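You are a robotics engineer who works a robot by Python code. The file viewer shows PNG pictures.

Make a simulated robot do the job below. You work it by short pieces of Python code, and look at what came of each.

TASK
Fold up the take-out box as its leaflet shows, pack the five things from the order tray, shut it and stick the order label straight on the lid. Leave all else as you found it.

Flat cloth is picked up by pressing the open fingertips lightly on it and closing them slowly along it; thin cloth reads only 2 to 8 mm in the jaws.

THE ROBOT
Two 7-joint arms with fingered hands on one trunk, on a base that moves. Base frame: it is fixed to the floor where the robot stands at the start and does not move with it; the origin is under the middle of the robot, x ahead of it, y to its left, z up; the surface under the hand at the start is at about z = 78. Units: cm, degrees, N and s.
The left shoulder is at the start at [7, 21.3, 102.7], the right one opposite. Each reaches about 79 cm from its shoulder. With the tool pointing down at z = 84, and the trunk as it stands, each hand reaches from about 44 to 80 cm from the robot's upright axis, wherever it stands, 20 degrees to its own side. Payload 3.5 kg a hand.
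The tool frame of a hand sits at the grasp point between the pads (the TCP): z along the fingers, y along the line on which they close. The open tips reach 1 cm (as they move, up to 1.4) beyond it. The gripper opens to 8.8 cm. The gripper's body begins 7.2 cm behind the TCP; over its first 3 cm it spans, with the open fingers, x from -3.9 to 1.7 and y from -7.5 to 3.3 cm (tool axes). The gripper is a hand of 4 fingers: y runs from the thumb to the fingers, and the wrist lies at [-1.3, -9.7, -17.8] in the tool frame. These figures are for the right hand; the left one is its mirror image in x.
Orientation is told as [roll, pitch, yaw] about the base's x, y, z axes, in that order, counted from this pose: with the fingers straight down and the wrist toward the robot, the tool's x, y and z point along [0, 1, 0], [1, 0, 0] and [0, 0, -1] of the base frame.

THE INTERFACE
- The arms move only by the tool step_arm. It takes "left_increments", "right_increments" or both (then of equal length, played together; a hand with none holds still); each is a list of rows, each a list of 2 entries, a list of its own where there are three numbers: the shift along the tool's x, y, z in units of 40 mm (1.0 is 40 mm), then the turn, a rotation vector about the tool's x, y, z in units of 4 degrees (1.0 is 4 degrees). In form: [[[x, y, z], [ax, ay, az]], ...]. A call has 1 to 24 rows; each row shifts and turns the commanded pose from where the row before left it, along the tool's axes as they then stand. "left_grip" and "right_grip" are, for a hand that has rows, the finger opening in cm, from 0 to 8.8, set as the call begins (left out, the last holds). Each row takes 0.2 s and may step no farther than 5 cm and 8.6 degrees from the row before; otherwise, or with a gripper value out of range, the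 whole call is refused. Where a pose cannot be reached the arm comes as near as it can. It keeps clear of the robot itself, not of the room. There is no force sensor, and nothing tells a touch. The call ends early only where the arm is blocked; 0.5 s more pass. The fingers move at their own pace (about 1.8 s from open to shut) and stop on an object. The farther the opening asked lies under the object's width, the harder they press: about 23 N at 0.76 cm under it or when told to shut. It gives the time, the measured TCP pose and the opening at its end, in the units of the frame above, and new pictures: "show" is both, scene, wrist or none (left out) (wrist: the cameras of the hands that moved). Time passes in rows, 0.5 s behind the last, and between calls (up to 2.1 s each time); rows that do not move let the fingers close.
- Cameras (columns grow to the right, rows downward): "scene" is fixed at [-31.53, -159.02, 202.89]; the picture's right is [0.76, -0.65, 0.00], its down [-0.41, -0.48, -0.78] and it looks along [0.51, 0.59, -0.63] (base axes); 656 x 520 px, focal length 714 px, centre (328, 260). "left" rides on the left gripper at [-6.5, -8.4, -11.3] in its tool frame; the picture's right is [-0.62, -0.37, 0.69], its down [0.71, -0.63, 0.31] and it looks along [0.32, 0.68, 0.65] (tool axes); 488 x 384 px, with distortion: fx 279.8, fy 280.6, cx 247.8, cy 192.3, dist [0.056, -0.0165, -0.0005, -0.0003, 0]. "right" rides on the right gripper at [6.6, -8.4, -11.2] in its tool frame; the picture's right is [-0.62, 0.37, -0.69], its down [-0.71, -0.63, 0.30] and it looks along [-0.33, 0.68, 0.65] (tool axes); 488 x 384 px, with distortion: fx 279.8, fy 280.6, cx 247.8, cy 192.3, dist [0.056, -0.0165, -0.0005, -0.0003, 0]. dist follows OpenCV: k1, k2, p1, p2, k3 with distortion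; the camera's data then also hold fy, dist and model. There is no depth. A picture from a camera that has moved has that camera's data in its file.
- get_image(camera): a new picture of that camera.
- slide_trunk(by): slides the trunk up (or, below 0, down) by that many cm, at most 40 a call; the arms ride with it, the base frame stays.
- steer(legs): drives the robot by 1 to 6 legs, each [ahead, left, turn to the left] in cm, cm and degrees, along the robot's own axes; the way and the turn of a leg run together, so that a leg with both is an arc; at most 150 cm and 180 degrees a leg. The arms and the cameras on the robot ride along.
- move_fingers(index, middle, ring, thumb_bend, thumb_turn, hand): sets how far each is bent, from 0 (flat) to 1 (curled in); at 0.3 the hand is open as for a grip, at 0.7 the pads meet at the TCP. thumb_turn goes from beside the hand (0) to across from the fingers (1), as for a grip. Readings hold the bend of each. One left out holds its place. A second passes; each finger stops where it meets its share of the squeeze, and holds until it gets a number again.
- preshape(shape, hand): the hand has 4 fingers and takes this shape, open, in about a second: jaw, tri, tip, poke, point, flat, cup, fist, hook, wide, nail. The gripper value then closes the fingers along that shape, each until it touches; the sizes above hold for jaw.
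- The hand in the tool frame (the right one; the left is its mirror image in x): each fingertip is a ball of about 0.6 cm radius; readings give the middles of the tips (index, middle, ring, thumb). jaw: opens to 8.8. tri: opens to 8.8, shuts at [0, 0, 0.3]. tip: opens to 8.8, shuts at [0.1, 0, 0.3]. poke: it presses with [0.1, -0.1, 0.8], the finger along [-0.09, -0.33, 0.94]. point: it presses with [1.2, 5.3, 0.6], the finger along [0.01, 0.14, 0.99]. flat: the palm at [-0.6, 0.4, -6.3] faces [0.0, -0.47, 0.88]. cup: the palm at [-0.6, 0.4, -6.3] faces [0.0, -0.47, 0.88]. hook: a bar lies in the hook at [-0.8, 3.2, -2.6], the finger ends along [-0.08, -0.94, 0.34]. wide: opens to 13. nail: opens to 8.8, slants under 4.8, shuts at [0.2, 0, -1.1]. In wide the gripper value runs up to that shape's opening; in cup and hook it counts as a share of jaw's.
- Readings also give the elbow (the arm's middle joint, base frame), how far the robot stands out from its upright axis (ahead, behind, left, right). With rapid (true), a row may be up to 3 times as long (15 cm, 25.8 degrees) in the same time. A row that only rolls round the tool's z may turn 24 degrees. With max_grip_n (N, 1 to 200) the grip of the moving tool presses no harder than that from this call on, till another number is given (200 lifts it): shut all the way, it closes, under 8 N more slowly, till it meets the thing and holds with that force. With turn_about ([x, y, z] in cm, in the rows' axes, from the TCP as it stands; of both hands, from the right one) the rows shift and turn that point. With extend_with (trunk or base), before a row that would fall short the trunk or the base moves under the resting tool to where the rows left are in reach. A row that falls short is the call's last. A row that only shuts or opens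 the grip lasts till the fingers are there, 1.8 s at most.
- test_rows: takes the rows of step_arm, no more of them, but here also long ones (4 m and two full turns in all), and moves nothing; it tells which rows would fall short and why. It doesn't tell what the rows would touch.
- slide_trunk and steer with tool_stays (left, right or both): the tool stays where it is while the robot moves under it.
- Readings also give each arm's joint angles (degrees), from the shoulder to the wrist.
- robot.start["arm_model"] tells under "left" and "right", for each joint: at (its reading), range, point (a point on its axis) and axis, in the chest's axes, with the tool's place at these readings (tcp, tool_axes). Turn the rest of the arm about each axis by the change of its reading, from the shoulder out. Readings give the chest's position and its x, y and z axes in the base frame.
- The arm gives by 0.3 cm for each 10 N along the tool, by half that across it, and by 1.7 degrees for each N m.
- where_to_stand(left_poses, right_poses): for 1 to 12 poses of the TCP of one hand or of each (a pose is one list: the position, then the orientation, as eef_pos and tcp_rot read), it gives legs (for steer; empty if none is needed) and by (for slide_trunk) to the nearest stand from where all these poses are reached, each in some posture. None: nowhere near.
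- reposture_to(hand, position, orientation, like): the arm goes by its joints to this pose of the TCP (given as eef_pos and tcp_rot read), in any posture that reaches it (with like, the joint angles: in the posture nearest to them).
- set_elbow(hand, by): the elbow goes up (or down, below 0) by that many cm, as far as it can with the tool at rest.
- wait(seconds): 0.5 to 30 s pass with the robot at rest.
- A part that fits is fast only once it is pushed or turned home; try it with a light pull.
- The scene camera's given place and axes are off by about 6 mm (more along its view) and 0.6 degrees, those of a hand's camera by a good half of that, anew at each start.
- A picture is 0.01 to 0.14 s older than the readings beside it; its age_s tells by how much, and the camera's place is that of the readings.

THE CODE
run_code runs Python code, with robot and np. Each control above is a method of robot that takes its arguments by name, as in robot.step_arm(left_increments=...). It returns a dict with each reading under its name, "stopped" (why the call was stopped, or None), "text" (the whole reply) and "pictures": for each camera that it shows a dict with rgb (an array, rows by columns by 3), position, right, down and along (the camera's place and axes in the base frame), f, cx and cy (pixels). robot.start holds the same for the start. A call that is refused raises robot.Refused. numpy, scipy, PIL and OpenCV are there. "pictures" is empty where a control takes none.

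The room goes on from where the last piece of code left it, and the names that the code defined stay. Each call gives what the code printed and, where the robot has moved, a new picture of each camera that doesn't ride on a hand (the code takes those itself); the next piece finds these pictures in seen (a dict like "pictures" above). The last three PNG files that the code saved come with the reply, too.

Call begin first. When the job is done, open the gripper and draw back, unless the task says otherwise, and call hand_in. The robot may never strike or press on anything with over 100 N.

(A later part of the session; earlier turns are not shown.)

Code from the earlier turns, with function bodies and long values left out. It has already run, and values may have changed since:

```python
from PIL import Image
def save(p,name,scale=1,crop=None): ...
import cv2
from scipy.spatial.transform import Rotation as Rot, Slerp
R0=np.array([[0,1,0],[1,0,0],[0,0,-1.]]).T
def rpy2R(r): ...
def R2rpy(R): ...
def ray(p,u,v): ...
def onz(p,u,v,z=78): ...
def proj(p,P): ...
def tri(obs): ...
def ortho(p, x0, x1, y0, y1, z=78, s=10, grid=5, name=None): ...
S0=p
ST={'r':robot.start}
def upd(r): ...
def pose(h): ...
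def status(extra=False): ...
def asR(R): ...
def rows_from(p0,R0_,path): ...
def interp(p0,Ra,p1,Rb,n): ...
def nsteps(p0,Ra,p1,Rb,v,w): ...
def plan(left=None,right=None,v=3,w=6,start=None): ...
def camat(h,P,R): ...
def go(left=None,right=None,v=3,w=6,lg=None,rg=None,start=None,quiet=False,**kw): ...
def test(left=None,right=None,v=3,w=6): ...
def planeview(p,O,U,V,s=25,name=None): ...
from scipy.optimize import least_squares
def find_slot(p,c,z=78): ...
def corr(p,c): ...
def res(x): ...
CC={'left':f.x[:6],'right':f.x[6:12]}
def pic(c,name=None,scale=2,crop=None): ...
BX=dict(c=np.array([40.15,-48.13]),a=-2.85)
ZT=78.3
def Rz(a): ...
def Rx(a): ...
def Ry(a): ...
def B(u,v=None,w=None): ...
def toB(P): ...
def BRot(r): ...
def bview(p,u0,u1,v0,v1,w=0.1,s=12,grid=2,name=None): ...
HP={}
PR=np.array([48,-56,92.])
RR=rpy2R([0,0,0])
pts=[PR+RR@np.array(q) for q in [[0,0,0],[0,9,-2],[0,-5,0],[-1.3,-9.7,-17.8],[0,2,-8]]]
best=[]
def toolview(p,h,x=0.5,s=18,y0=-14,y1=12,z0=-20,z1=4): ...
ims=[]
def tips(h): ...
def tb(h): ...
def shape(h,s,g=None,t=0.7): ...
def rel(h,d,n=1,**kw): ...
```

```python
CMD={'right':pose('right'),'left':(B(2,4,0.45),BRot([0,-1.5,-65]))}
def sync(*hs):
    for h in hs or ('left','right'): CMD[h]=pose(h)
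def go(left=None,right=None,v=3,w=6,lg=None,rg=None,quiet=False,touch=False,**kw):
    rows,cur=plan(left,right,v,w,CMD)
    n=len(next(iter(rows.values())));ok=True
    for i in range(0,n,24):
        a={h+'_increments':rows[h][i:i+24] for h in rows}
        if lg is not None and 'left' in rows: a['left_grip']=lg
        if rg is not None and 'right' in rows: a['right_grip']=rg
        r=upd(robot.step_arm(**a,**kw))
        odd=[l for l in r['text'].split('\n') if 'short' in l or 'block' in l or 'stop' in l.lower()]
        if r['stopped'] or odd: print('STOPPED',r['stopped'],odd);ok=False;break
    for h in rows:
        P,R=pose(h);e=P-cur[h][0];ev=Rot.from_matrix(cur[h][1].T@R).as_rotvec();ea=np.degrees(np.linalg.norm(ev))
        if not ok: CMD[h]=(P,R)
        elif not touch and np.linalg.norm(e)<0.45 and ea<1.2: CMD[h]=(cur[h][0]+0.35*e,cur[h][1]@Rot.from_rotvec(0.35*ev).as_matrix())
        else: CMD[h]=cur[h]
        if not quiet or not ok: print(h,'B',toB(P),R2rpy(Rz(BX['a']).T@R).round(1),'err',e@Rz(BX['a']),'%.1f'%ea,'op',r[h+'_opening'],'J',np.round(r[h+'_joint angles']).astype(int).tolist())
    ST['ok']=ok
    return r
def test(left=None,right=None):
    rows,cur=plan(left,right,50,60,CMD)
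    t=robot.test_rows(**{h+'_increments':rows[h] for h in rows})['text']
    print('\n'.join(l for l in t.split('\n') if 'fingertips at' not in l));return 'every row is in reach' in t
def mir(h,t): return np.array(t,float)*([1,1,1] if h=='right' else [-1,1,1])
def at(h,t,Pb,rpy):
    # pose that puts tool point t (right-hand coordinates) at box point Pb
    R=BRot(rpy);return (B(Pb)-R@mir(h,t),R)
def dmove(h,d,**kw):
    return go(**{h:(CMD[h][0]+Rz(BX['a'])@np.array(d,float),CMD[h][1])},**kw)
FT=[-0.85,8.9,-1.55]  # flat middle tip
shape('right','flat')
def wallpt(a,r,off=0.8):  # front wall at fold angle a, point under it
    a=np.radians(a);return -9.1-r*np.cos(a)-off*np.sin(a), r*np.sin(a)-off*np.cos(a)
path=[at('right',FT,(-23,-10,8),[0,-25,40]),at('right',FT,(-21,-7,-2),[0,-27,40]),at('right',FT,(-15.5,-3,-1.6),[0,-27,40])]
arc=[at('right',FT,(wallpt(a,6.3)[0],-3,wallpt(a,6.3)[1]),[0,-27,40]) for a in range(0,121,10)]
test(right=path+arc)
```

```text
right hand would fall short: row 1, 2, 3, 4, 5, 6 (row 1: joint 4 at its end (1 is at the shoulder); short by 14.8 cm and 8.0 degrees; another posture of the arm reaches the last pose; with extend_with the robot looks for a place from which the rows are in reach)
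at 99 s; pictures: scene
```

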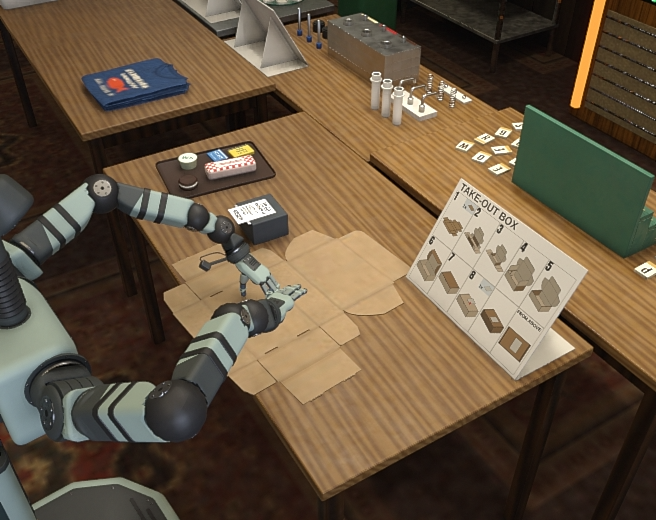

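```python
AM=robot.start['arm_model']
def fk(h,q,chest=None,pts=False):
    m=AM[h];R=np.eye(3);t=np.zeros(3);P=[]
    for i in range(7):
        a=np.array(m['axis'][i]);a=a/np.linalg.norm(a);c=np.array(m['point'][i])
        P.append(R@c+t)
        Ri=Rot.from_rotvec(a*np.radians(q[i]-m['at'][i])).as_matrix()
        t=R@(c-Ri@c)+t;R=R@Ri
    cp,cR=chest if chest is not None else (np.array(ST['r']['chest position']),np.array(ST['r']['chest axes']).T)
    T=cp+cR@(R@np.array(m['tcp'])+t);RR=cR@R@np.array(m['tool_axes']).T
    if pts: return T,RR,np.array([cp+cR@x for x in P])
    return T,RR
for h in('left','right'):
    T,RR=fk(h,ST['r'][h+'_joint angles']);print(T-pose(h)[0],R2rpy(RR),ST['r'][h+'_tcp_rot'])
def ik(h,P,R,q0=None,chest=None):
    rg=np.array(AM[h]['range']);q0=np.clip(np.array(ST['r'][h+'_joint angles'] if q0 is None else q0,float),rg[:,0]+1,rg[:,1]-1)
    mid=rg.mean(1);half=(rg[:,1]-rg[:,0])/2
    def f(q):
        T,RR=fk(h,q,chest)
        return np.r_[T-P,Rot.from_matrix(R.T@RR).as_rotvec()*30,(q-q0)*0.002,0.15*((q-mid)/half)**5]
    s=least_squares(f,q0,bounds=(rg[:,0],rg[:,1]),max_nfev=60)
    return s.x,np.linalg.norm(s.fun[:6]),np.minimum(s.x-rg[:,0],rg[:,1]-s.x).min()
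for yaw in(55,70,80):
  for v in(-3,-7):
    q,e,m=ik('right',*at('right',FT,(-16,v,-1.6),[0,-27,yaw]));print(yaw,v,q.round(),round(e,2),round(m))
```

```text
[-0.15  0.17  0.15] [  0.22  -1.45 -67.79] [0.2, -1.3, -67.8]
[-0.2   0.1   0.23] [ -0.13 -15.29  27.45] [0.0, -15.2, 27.4]
55 -3 [  92.   52.   33.  129.  -29.   19. -116.] 0.0 15
55 -7 [  96.   60.   29.  128.  -27.   11. -117.] 0.0 16
70 -3 [  98.   51.   32.  119.  -21.   -4. -111.] 0.0 25
70 -7 [ 101.   57.   29.  117.  -19.  -11. -113.] 0.0 27
80 -3 [  99.   48.   34.  110.  -18.  -18. -111.] 0.0 34
80 -7 [ 101.   53.   31.  108.  -17.  -25. -113.] 0.0 36
at 99 s; pictures: none, as the robot has not moved
```

```python
RT=[-2.7,8.2,-2.0]
O=[0,-27,58]
path=[at('right',RT,(-12,-10,12),O),at('right',RT,(-19.3,-8,5),O),at('right',RT,(-19.3,-7,-1.8),O),at('right',RT,(-15.4,-3,-1.6),O)]
arc=[at('right',RT,(wallpt(a,6.3)[0],-3,wallpt(a,6.3)[1]),O) for a in range(0,121,10)]
if test(right=path+arc):
    go(right=path,v=2.5)
    print(tb('right'))
    pic('right','r.png',1.5);pic('left','l.png',1.5)
```

```text
every row is in reach
right B [-21.04  -6.99  -7.01] [  0.  -26.9  57.8] err [0.04 0.   0.09] 0.2 op 0.0 J [92, 49, 34, 128, -28, 18, -115]
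[[-18.57  -1.14  -1.82]
 [-16.47  -1.39  -1.6 ]
 [-15.33  -3.02  -1.58]
 [-22.59  -3.09  -1.28]]
at 103 s; pictures: scene, r.png, l.png
```

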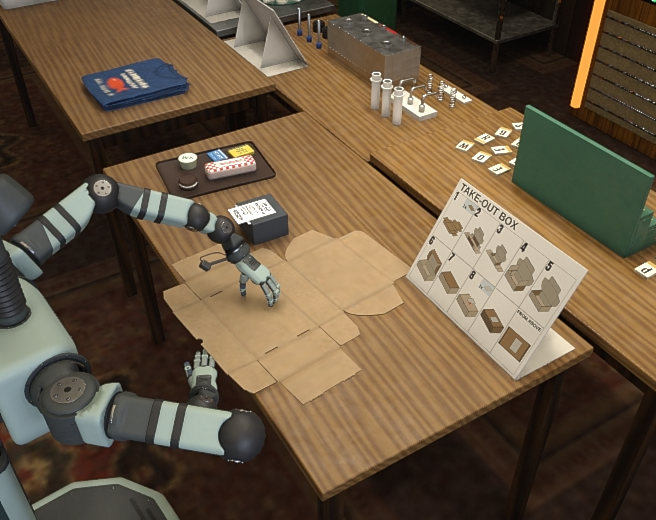

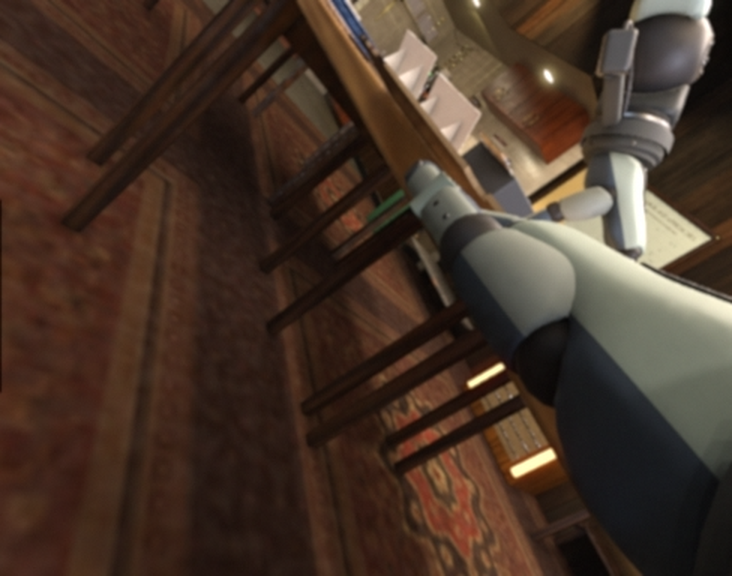

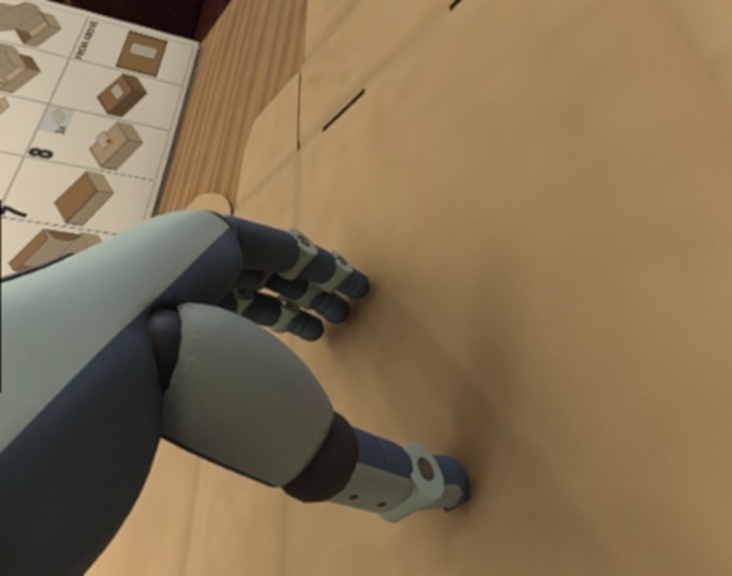

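```python
print(ST['r']['right_elbow'])
go(right=arc[:10],v=1,touch=True)
print(tb('right'),tb('left'))
s1=pic('scene')
go(right=at('right',RT,(-16,-6,9),O),v=1.5)
s2=pic('scene')
def two(a,b,crop,sc,name):
    ims=[Image.fromarray(p['rgb']).crop(crop) for p in(a,b)]
    w,h=ims[0].size;o=Image.new('RGB',(2*w*sc,h*sc))
    for i,m in enumerate(ims):o.paste(m.resize((w*sc,h*sc),Image.LANCZOS),(i*w*sc,0))
    o.save(name)
two(s1,s2,(150,220,370,420),3,'a.png')
```

```text
[5.91, -90.66, 100.87]
right B [-15.5   -7.13   0.98] [ -0.1 -27.4  58.4] err [ 0.08 -0.13  0.18] 0.5 op 0.0 J [111, 50, 36, 128, -15, 13, -96]
[[-13.07  -1.34   6.03]
 [-11.01  -1.53   6.46]
 [ -9.76  -3.06   7.42]
 [-17.12  -3.28   6.73]] [[ 3.49 -0.04  0.77]
 [ 4.76  0.52  0.85]
 [ 6.1   0.99  1.16]
 [ 0.44  7.64  0.57]]
right B [-21.53  -9.88   3.43] [  0.  -27.2  57.8] err [ 0.16  0.11 -0.07] 0.2 op 0.0 J [121, 64, 30, 142, -8, 14, -101]
at 109 s; pictures: scene, a.png
```

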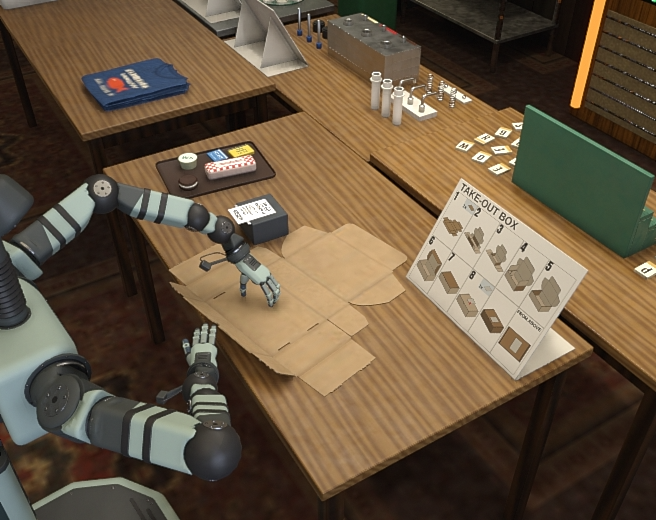

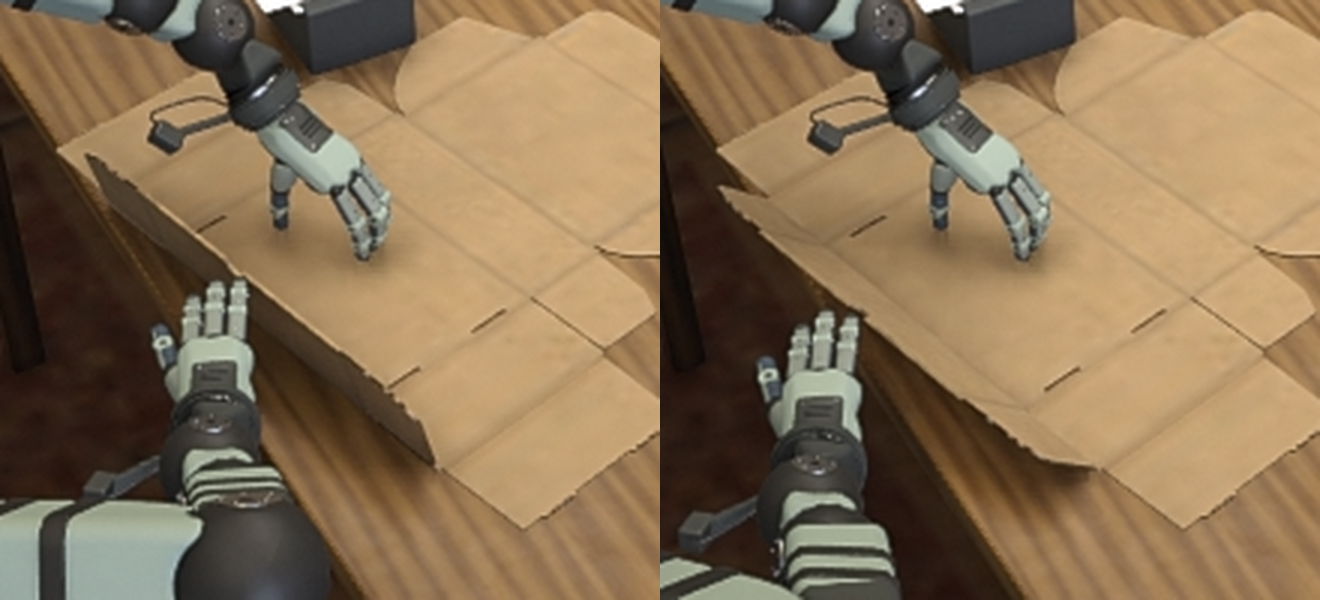

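```python
def mk():
    M={}
    M['floor']=(None,None,None,[(-9.1,-13.3),(-9.1,13.3),(9.1,13.3),(9.1,-13.3)])
    M['F']=('floor',(-9.1,0),(0,1,0),[(-9.1,-13.1),(-17.3,-13.1),(-17.3,13.1),(-9.1,13.1)])
    M['K']=('floor',(9.1,0),(0,-1,0),[(9.1,-13.1),(17.2,-13.1),(17.2,13.1),(9.1,13.1)])
    M['lid']=('K',(17.2,0),(0,-1,0),[(17.2,-12.4),(34.6,-12.4),(34.6,12.4),(17.2,12.4)])
    M['T']=('lid',(34.6,0),(0,-1,0),[(34.6,-11.8),(41,-11.8),(42.1,-11.2),(42.5,-10.2),(42.5,10.2),(42.1,11.2),(41,11.8),(34.6,11.8)])
    for n,s in(('L',1),('R',-1)):
        ax=(s,0,0)
        M['eF'+n]=('F',(0,13.1*s),ax,[(-9.25,13.1*s),(-9.25,21.6*s),(-15.6,21.6*s),(-16.7,19.3*s),(-17.1,13.1*s)])
        M['eK'+n]=('K',(0,13.1*s),ax,[(9.25,13.1*s),(9.25,21.6*s),(15.5,21.6*s),(16.6,19.3*s),(17,13.1*s)])
        M['S'+n]=('floor',(0,13.4*s),ax,[(-9,13.4*s),(-9,21.7*s),(9,21.7*s),(9,13.4*s)])
        M['r'+n]=('S'+n,(0,21.7*s),ax,[(-8.7,21.7*s),(-8.7,22.4*s),(8.7,22.4*s),(8.7,21.7*s)])
        M['I'+n]=('r'+n,(0,22.4*s),ax,[(-8.6,22.4*s),(-8.35,30.5*s),(8.35,30.5*s),(8.6,22.4*s)])
        M['D'+n]=('lid',(0,12.4*s),ax,[(17.5,12.4*s),(18,14.3*s),(19.8,16.3*s),(22.2,18*s),(25,19.6*s),(31.4,19.6*s),(34,12.4*s)])
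    return M
MOD=mk();ANG={k:0. for k in MOD}
def xf(k,A):
    par,c,ax,_=MOD[k]
    if par is None: return np.eye(3),np.zeros(3)
    R,t=xf(par,A);c=np.array([*c,0.]);Ri=Rot.from_rotvec(np.array(ax,float)*np.radians(A.get(k,0))).as_matrix()
    return R@Ri,R@(c-Ri@c)+t
def mp(k,u,v,w=0,A=None):
    R,t=xf(k,ANG if A is None else A);return R@np.array([u,v,w],float)+t
def Bx(Pb,bx=None):
    bx=bx or BX;return np.atleast_2d(Pb)@Rz(bx['a']).T+np.array([*bx['c'],ZT])
def overlay(p,name=None,sc=3,crop=None,A=None,bx=None,only=None,pts=None,gain=1,ticks=True):
    H,W=p['rgb'].shape[:2];crop=crop or (0,0,W,H)
    im=np.array(Image.fromarray(p['rgb']).crop(crop).resize((int((crop[2]-crop[0])*sc),int((crop[3]-crop[1])*sc)),Image.LANCZOS))
    im=np.ascontiguousarray(np.clip(im*float(gain),0,255).astype(np.uint8))
    def px(X):
        d=X-np.array(p['position']);ok=(d@np.array(p['along']))/np.linalg.norm(d,axis=1)>0.55
        return (proj(p,X)+0.5-crop[:2])*sc-0.5,ok
    for k in (MOD if only is None else only):
        Q=np.array([mp(k,u,v,0,A) for u,v in MOD[k][3]])
        for a,b in zip(Q,np.roll(Q,-1,0)):
            n=max(2,int(np.linalg.norm(b-a)/0.5));uv,ok=px(Bx(a+(b-a)*np.linspace(0,1,n)[:,None],bx))
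            for q in uv[ok]: cv2.circle(im,(int(round(q[0])),int(round(q[1]))),1,(0,255,80),-1)
    if pts is not None:
        uv,ok=px(np.atleast_2d(pts))
        for q in uv[ok]: cv2.drawMarker(im,(int(round(q[0])),int(round(q[1]))),(255,0,0),cv2.MARKER_CROSS,9,1)
    if name: Image.fromarray(im).save(name)
    return im
# scene calibration from the first picture
def o2px(c,r): return proj(S0,[105-r/10,30-c/10,78])[0]
cal=[((4.8,12.72),(644,583)),((-4.8,12.72),(639,679)),((4.8,-12.72),(900,596)),((-4.8,-12.72),(896,692)),((8.35,-30.5),(1082,570)),((-8.35,-30.5),(1075,738)),((-8.35,30.5),(459,705)),((31.4,-19.6),(984,331)),((31.4,19.6),(587,309)),((-15.6,21.6),(545,780)),((-15.6,-21.6),(981,805)),((17.35,-12.6),(905,468))]
def res(x):
    q=corr(S0,x)
    return np.r_[np.concatenate([(proj(q,B(u,v,0.1))[0]-o2px(*c))/0.6 for (u,v),c in cal]),x/np.array([.4,.4,.7,.45,.45,.45])]
f=least_squares(res,np.zeros(6));print(f.x,f.cost);CC['scene']=f.x
overlay(corr(S0,CC['scene']),'a.png',4,(150,215,430,415));
s1=corr(s1,CC['scene']);s2=corr(s2,CC['scene'])
bview(s2,-22,48,-36,36,0.1,12,4,'b.png');
```

```text
[-0.02 -0.09 -0.12 -0.27 -0.09 -0.05] 3.252062216142217
at 109 s; pictures: a.png, b.png
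```

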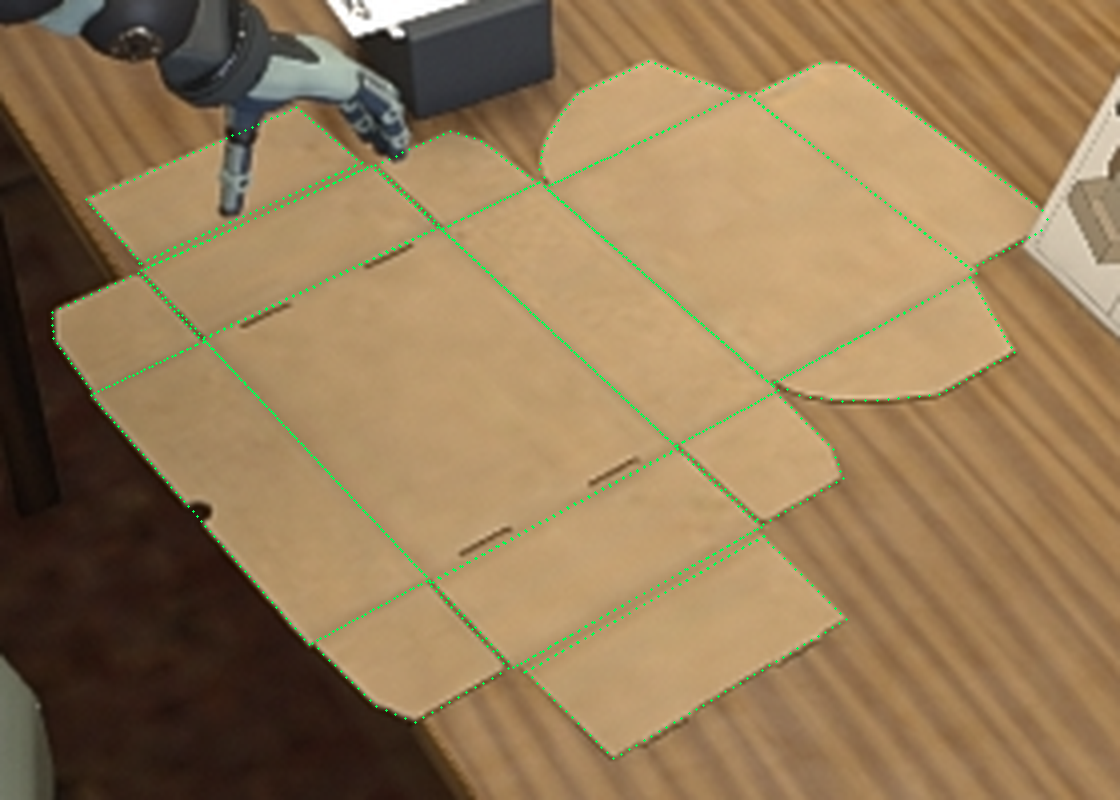

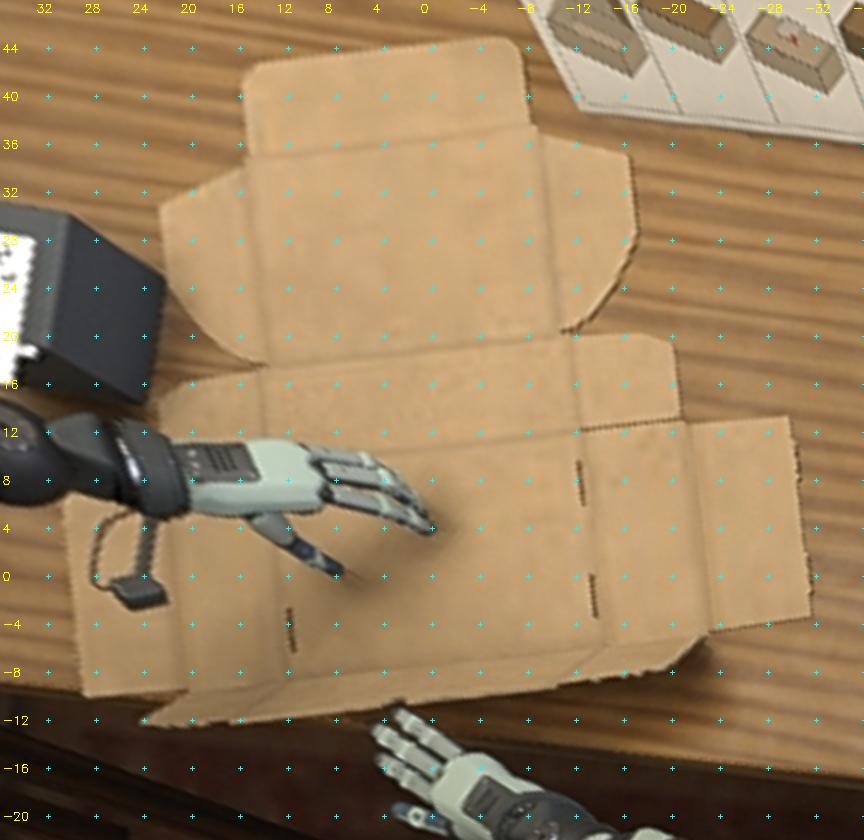

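```python
def fit(clicks,free=(),posefree=True,apply=True,A=None):
    # clicks: (picture,panel,u,v,px,py)
    A0=dict(ANG if A is None else A)
    def un(x):
        a=dict(A0);a.update({k:x[3+i] for i,k in enumerate(free)})
        return a,dict(c=BX['c']+x[:2],a=BX['a']+x[2])
    def res(x):
        a,bx=un(x)
        return np.r_[np.concatenate([proj(p,Bx(mp(k,u,v,0,a),bx))[0]-[i,j] for p,k,u,v,i,j in clicks]),x[:3]*(0.01 if posefree else 100),(x[3:]-[A0[k] for k in free])*0.001]
    f=least_squares(res,np.r_[0,0,0,[A0[k] for k in free]],loss='soft_l1')
    a,bx=un(f.x);print(bx,{k:round(a[k],1) for k in free},'res',f.fun[:2*len(clicks)].round(1))
    if apply: BX.update(bx);ANG.update(a)
    return a,bx
def b2px(p,c,r,u1,v1,s,w=0.1): return proj(p,B(u1-r/s,v1-c/s,w))[0]
cl=[(s2,'floor',*uv,*b2px(s2,*c,48,36,12)) for uv,c in [((4.8,-12.72),(580,482)),((-4.8,-12.72),(593,596)),((-4.8,12.72),(291,630)),((8.35,-30.5),(789,417)),((-8.35,-30.5),(812,615)),((-8.35,30.5),(85,695))]]
cl+=[(s2,'eFL',-15.6,21.6,*b2px(s2,139,722,48,36,12)),(s2,'F',-16.7,0,*b2px(s2,398,703,48,36,12))]
ANG['F']=50
fit(cl,['F'])
a=overlay(s2,None,3,(150,190,430,415))
b=overlay(s1,None,3,(150,190,430,415),A=dict(ANG,F=78))
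Image.fromarray(np.hstack([a,b])).save('a.png')
two(S0,s2,(215,180,305,255),6,'b.png')
```

```text
{'c': array([ 41.9 , -48.51]), 'a': np.float64(3.364151956204713)} {'F': np.float64(43.4)} res [ 0.5  0.3  0.2  0.3  0.2 -0.1  0.2 -0.  -0.4 -0.2 -0.1 -0.2 -1.2  0.1  0.1 -0.4]
at 109 s; pictures: a.png, b.png
```

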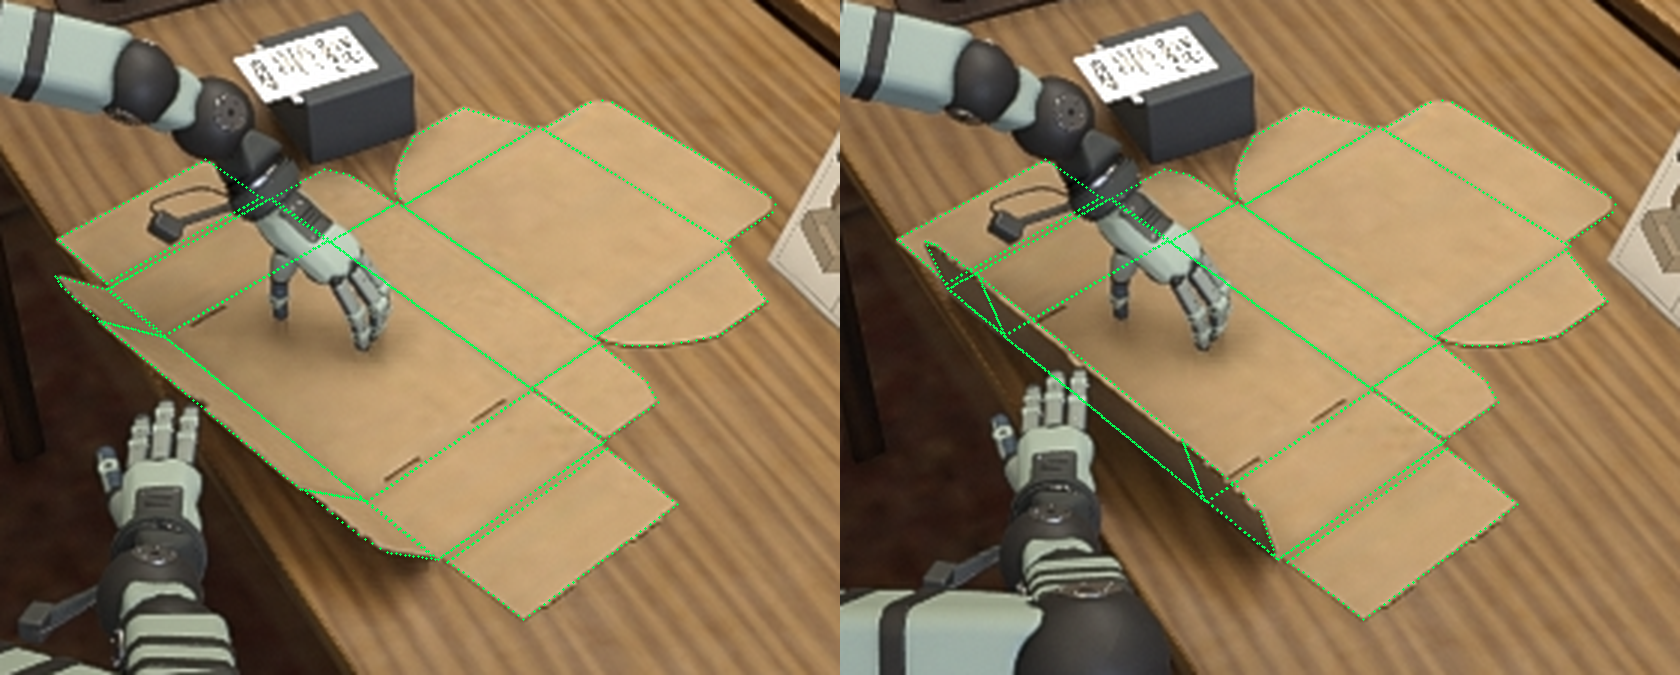

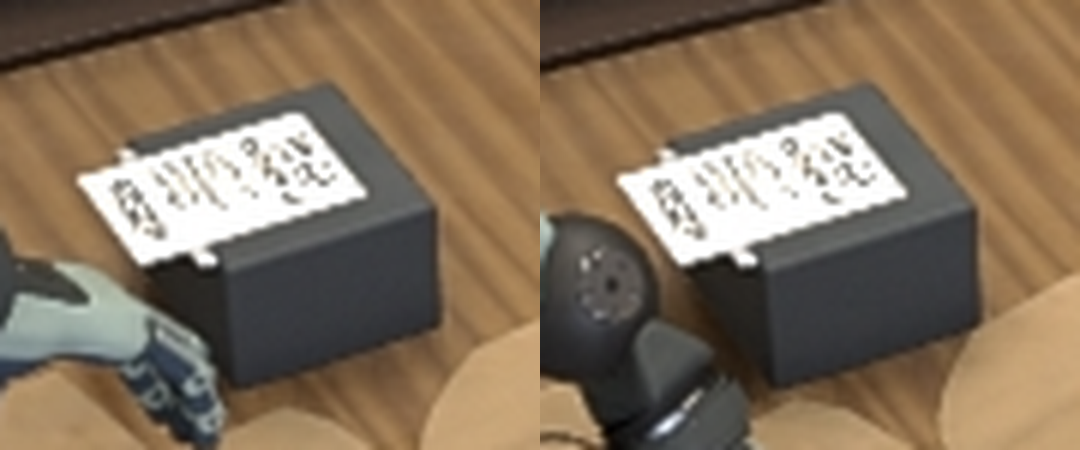

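```python
go(right=at('right',RT,(-12,-22,18),[0,-20,50]))
P,R=CMD['left']
go(left=(P+[0,0,-0.25],R@Rx(-3).T if False else Rz(-67.85)@Ry(2.0)@R0),touch=True,v=0.5)
print(tb('left'),ST['r']['left_bend'])
def drag(h,c,a,v=0.7,**kw):
    P,R=CMD[h];Pb=toB(P);Rb=Rz(BX['a']).T@R
    c0=BX['c'].copy();a0=BX['a'];n=max(2,int(np.linalg.norm(np.array(c)-c0)/2)+1);path=[]
    for k in range(1,n+1):
        bx=dict(c=c0+(np.array(c)-c0)*k/n,a=a0+(a-a0)*k/n);path.append((Bx(Pb,bx)[0],Rz(bx['a'])@Rb))
    BX.update(c=np.array(c,float),a=a)
    return go(**{h:path},v=v,w=2,touch=True,**kw)
drag('left',(38,-49),0)
drag('left',(34.5,-51),-4)
print(tb('left'),ST['r']['left_bend'])
s=pic('scene');overlay(s,'a.png',4,(140,200,430,430));
```

```text
right B [-18.43 -25.87  13.08] [  0.1 -20.6  49.9] err [ 0.16 -0.22 -0.24] 0.6 op 0.0 J [151, 83, 38, 115, 37, -28, -98]
left B [0.71 4.21 1.09] [  0.6   0.6 -71.2] err [ 0.01 -0.03  0.89] 1.5 op 6.79 J [109, 16, 45, 68, 16, -30, -78]
[[ 1.6   0.2   0.68]
 [ 2.88  0.68  0.91]
 [ 4.31  0.92  1.09]
 [-0.53  8.01  0.87]] [0.38, 0.39, 0.38, 0.39, 0.98]
left B [1.1  4.19 1.1 ] [  0.9   0.1 -70.9] err [ 0.4  -0.05  0.9 ] 2.1 op 7.04 J [112, 19, 45, 79, 15, -25, -79]
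left B [0.93 4.27 0.93] [  0.9   0.5 -70.5] err [0.23 0.03 0.73] 1.9 op 6.8 J [114, 19, 45, 86, 15, -22, -79]
[[ 1.87  0.26  0.53]
 [ 3.01  1.06  0.66]
 [ 4.57  1.02  0.95]
 [-0.5   8.24  0.75]] [0.38, 0.41, 0.38, 0.38, 0.98]
at 115 s; pictures: scene, a.png
```

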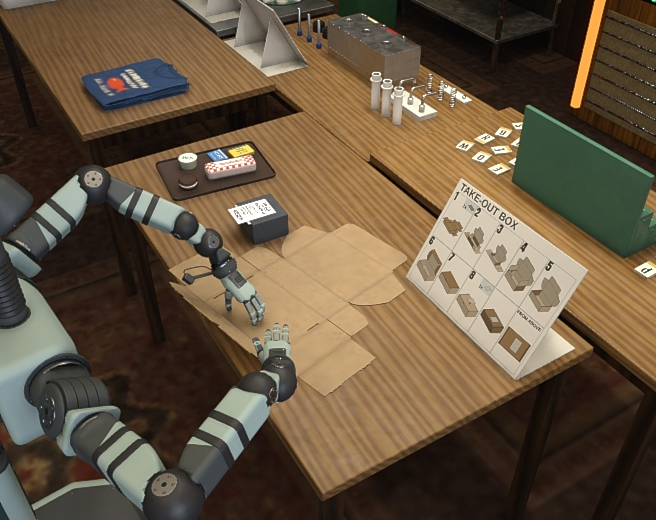

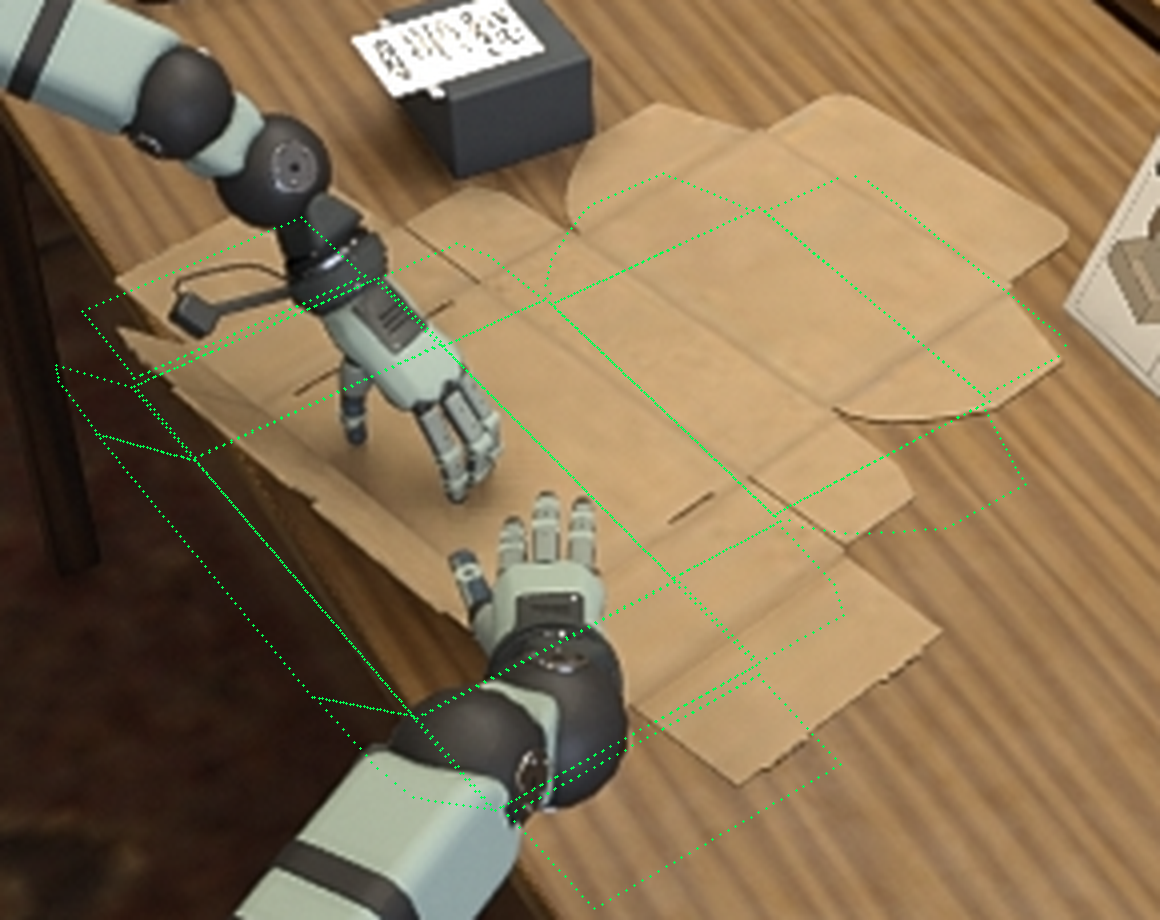

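```python
BX.update(c=np.array([41.9,-48.51]),a=3.36)
dmove('left',[0,0,4],v=1)
go(right=at('right',RT,(-12,-34,24),[0,-15,40]))
r=shape('left','wide',12.0);print(r['left_fingertips'],r['left_bend'])
go(left=(B(1.5,1,4),BRot([0,0,-72])))
print(tb('left'))
```

```text
left B [-6.43  2.08  4.31] [  0.2   1.7 -78.6] err [-0.13  0.02  0.11] 0.4 op 6.99 J [118, 19, 47, 87, 19, -26, -78]
right B [-19.21 -36.72  19.83] [ -0.  -14.8  39.9] err [ 0.19 -0.03 -0.12] 0.2 op 0.0 J [157, 82, 48, 96, 64, -36, -106]
[[-0.51, 6.47, -0.74], [0.92, 6.62, -0.72], [2.28, 6.69, -0.92], [-0.07, -6.54, -0.86]] [0.18, 0.19, 0.16, 0.0, 1.0]
left B [1.64 0.99 3.93] [  0.    0.1 -72.2] err [ 0.14 -0.01 -0.07] 0.2 op 12.08 J [110, 11, 46, 63, 16, -35, -76]
[[ 3.14 -5.33  4.66]
 [ 4.54 -5.04  4.64]
 [ 5.86 -4.69  4.84]
 [-0.43  7.19  4.8 ]]
at 122 s; pictures: scene
```

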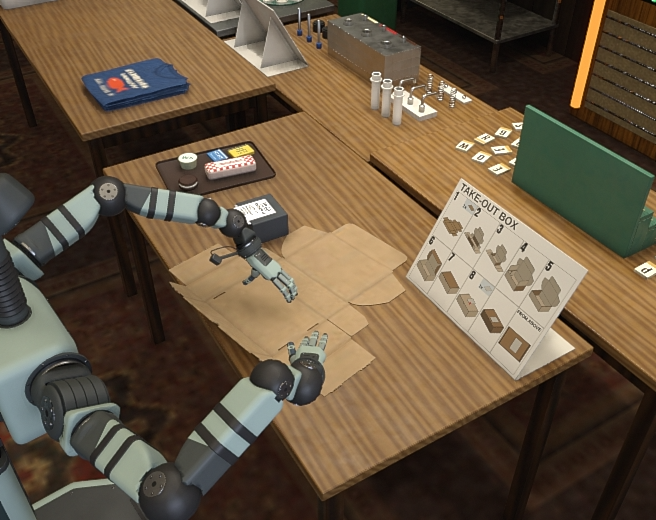

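```python
go(left=(B(1.5,1,0.2),BRot([0,-0.5,-72])),v=1);print(tb('left')[:,2])
go(left=(B(1.5,1,-0.65),BRot([0,-0.5,-72])),v=0.3,touch=True);print(tb('left')[:,2],ST['r']['left_bend'])
drag('left',(39.5,-49.3),1.0);print(tb('left')[:,2],ST['r']['left_bend'])
s=pic('scene');overlay(s,'a.png',4,(140,200,430,430));
```

```text
left B [1.63 0.94 0.29] [ -0.1  -0.5 -72.2] err [ 0.13 -0.06  0.09] 0.2 op 12.08 J [106, 11, 45, 62, 14, -32, -77]
[1.09 1.07 1.26 1.09]
left B [ 1.43  1.04 -0.24] [  0.3  -1.  -72.2] err [-0.07  0.04  0.41] 0.6 op 12.12 J [105, 11, 45, 62, 13, -32, -77]
[0.61 0.6  0.81 0.49] [0.18, 0.19, 0.16, 0.0, 1.0]
left B [ 1.75  1.08 -0.25] [  0.6  -0.8 -71.7] err [0.25 0.08 0.4 ] 0.7 op 12.14 J [106, 13, 48, 69, 16, -27, -79]
[0.57 0.69 0.79 0.51] [0.18, 0.19, 0.16, 0.0, 1.0]
at 126 s; pictures: scene, a.png
```

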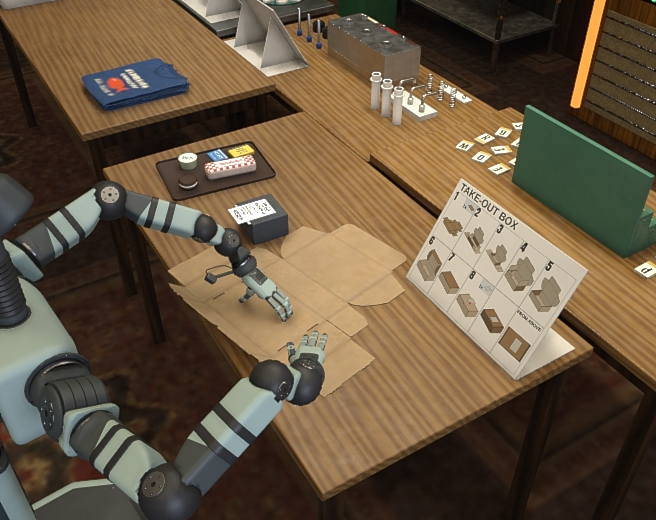

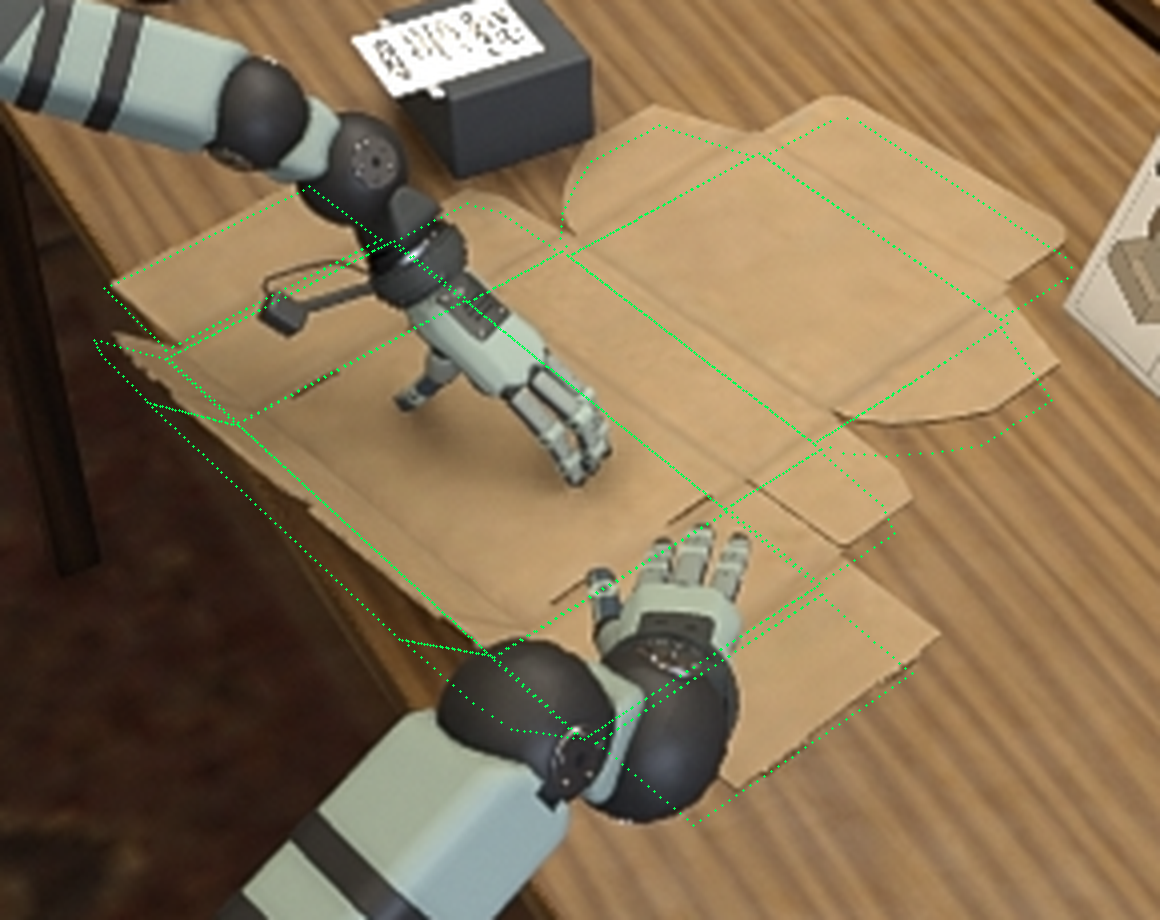

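```python
BX.update(c=np.array([41.7,-48.55]),a=3.5)
dmove('left',[0,0,2],v=1)
go(left=[(B(2.5,1,1.3),BRot([0,0,-85])),(B(2.5,1,0.3),BRot([0,0,-85]))],v=1.5)
go(left=(B(2.5,1,-1.0),BRot([0,0,-85])),v=0.3,touch=True);print(tb('left'))
O=[0,-22,50]
def wp(a,r=6.0,v=0,off=0.8): u,w=wallpt(a,r,off);return at('right',RT,(u,v,w),O)
path=[at('right',RT,(-14,-12,14),O),at('right',RT,(-17.5,-3,7),O),at('right',RT,(-17,-2,3),O),wp(35)]
arc=[wp(a) for a in range(45,126,10)]
if test(right=path+arc):
    go(right=path,v=2.5)
    go(right=arc,v=0.8,touch=True);print(tb('right'))
    s1=pic('scene')
    go(right=[at('right',RT,(-14,-3,7),O),at('right',RT,(-14,-10,14),O)],v=1.5)
    s2=pic('scene')
    a=overlay(s1,None,3,(150,190,430,415),A=dict(ANG,F=125));b=overlay(s2,None,3,(150,190,430,415),A=dict(ANG,F=90))
    Image.fromarray(np.hstack([a,b])).save('a.png')
```

```text
left B [-0.72  0.38  1.47] [  0.2  -0.5 -74.2] err [-0.02  0.07  0.12] 0.4 op 12.02 J [109, 14, 48, 70, 17, -28, -78]
left B [2.54 1.   0.4 ] [  0.2  -0.2 -84.8] err [ 0.04 -0.    0.1 ] 0.3 op 12.03 J [102, 6, 44, 47, 11, -48, -86]
left B [ 2.52  1.   -0.23] [  0.5  -1.  -85.2] err [ 0.02 -0.    0.77] 1.1 op 12.11 J [100, 6, 43, 46, 10, -48, -87]
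[[ 2.54 -5.48  0.62]
 [ 4.03 -5.43  0.69]
 [ 5.34 -5.46  0.83]
 [ 1.99  7.77  0.59]]
every row is in reach
right B [-20.99  -3.46  -2.21] [  0.  -21.9  49.9] err [-0.04  0.06 -0.07] 0.1 op 0.0 J [102, 50, 43, 132, -8, 24, -97]
right B [-12.67  -3.7    0.95] [ -0.3 -22.5  50.2] err [ 0.12 -0.19  0.5 ] 0.6 op 0.0 J [107, 43, 48, 117, -2, 12, -86]
[[ -9.31   1.97   5.54]
 [ -7.15   1.55   5.8 ]
 [ -6.11  -0.17   6.21]
 [-13.42   0.72   6.46]]
right B [-20.67 -13.38   9.07] [  0.1 -22.   49.9] err [-0.19  0.13 -0.  ] 0.1 op 0.0 J [135, 74, 41, 134, 19, -3, -87]
at 142 s; pictures: scene, a.png
```

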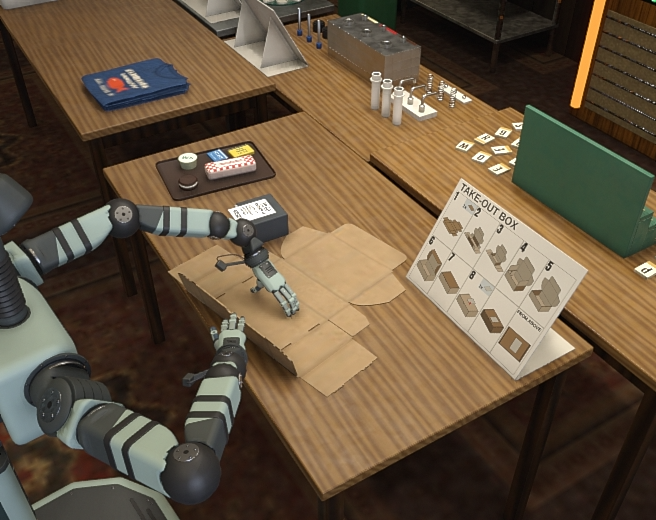

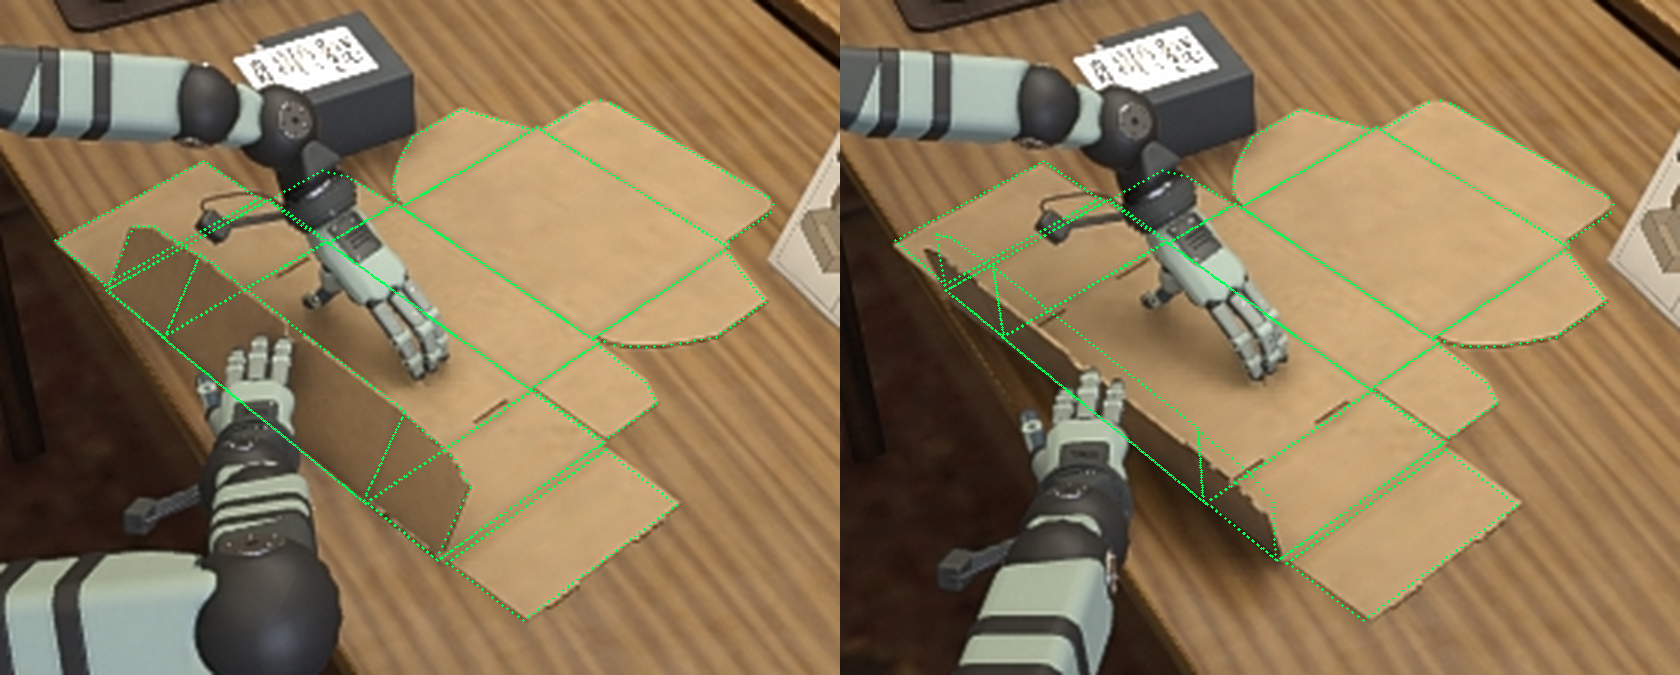

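```python
O=[0,-18,45]
go(right=[at('right',RT,(-14,-3,7),O),wp(70,5.5)],v=2)
go(right=[wp(a,5.5) for a in list(range(80,141,10))+[144]],v=0.8,touch=True);print(tb('right'))
s1=pic('scene')
go(right=[wp(110,6),at('right',RT,(-14,-3,7),O),at('right',RT,(-12,-26,20),O)],v=1.5)
s2=pic('scene')
a=overlay(s1,None,3,(150,190,430,415),A=dict(ANG,F=144));b=overlay(s2,None,3,(150,190,430,415),A=dict(ANG,F=90))
Image.fromarray(np.hstack([a,b])).save('a.png')
```

```text
right B [-18.62  -3.34   0.4 ] [  0.  -18.3  45.3] err [ 0.1  -0.17 -0.06] 0.4 op 0.0 J [110, 45, 46, 131, 3, 26, -81]
right B [-12.18  -2.91  -0.2 ] [ -0.3 -18.6  45.3] err [-0.07  0.26  0.36] 0.7 op 0.0 J [108, 38, 48, 117, 3, 18, -78]
[[ -7.99   2.6    3.95]
 [ -6.01   2.07   4.12]
 [ -5.23   0.26   4.56]
 [-12.3    1.82   5.1 ]]
right B [-19.07 -29.21  15.64] [ -0.2 -18.   45.2] err [-0.08 -0.04  0.08] 0.2 op 0.0 J [153, 86, 45, 112, 50, -29, -98]
at 154 s; pictures: scene, a.png
```

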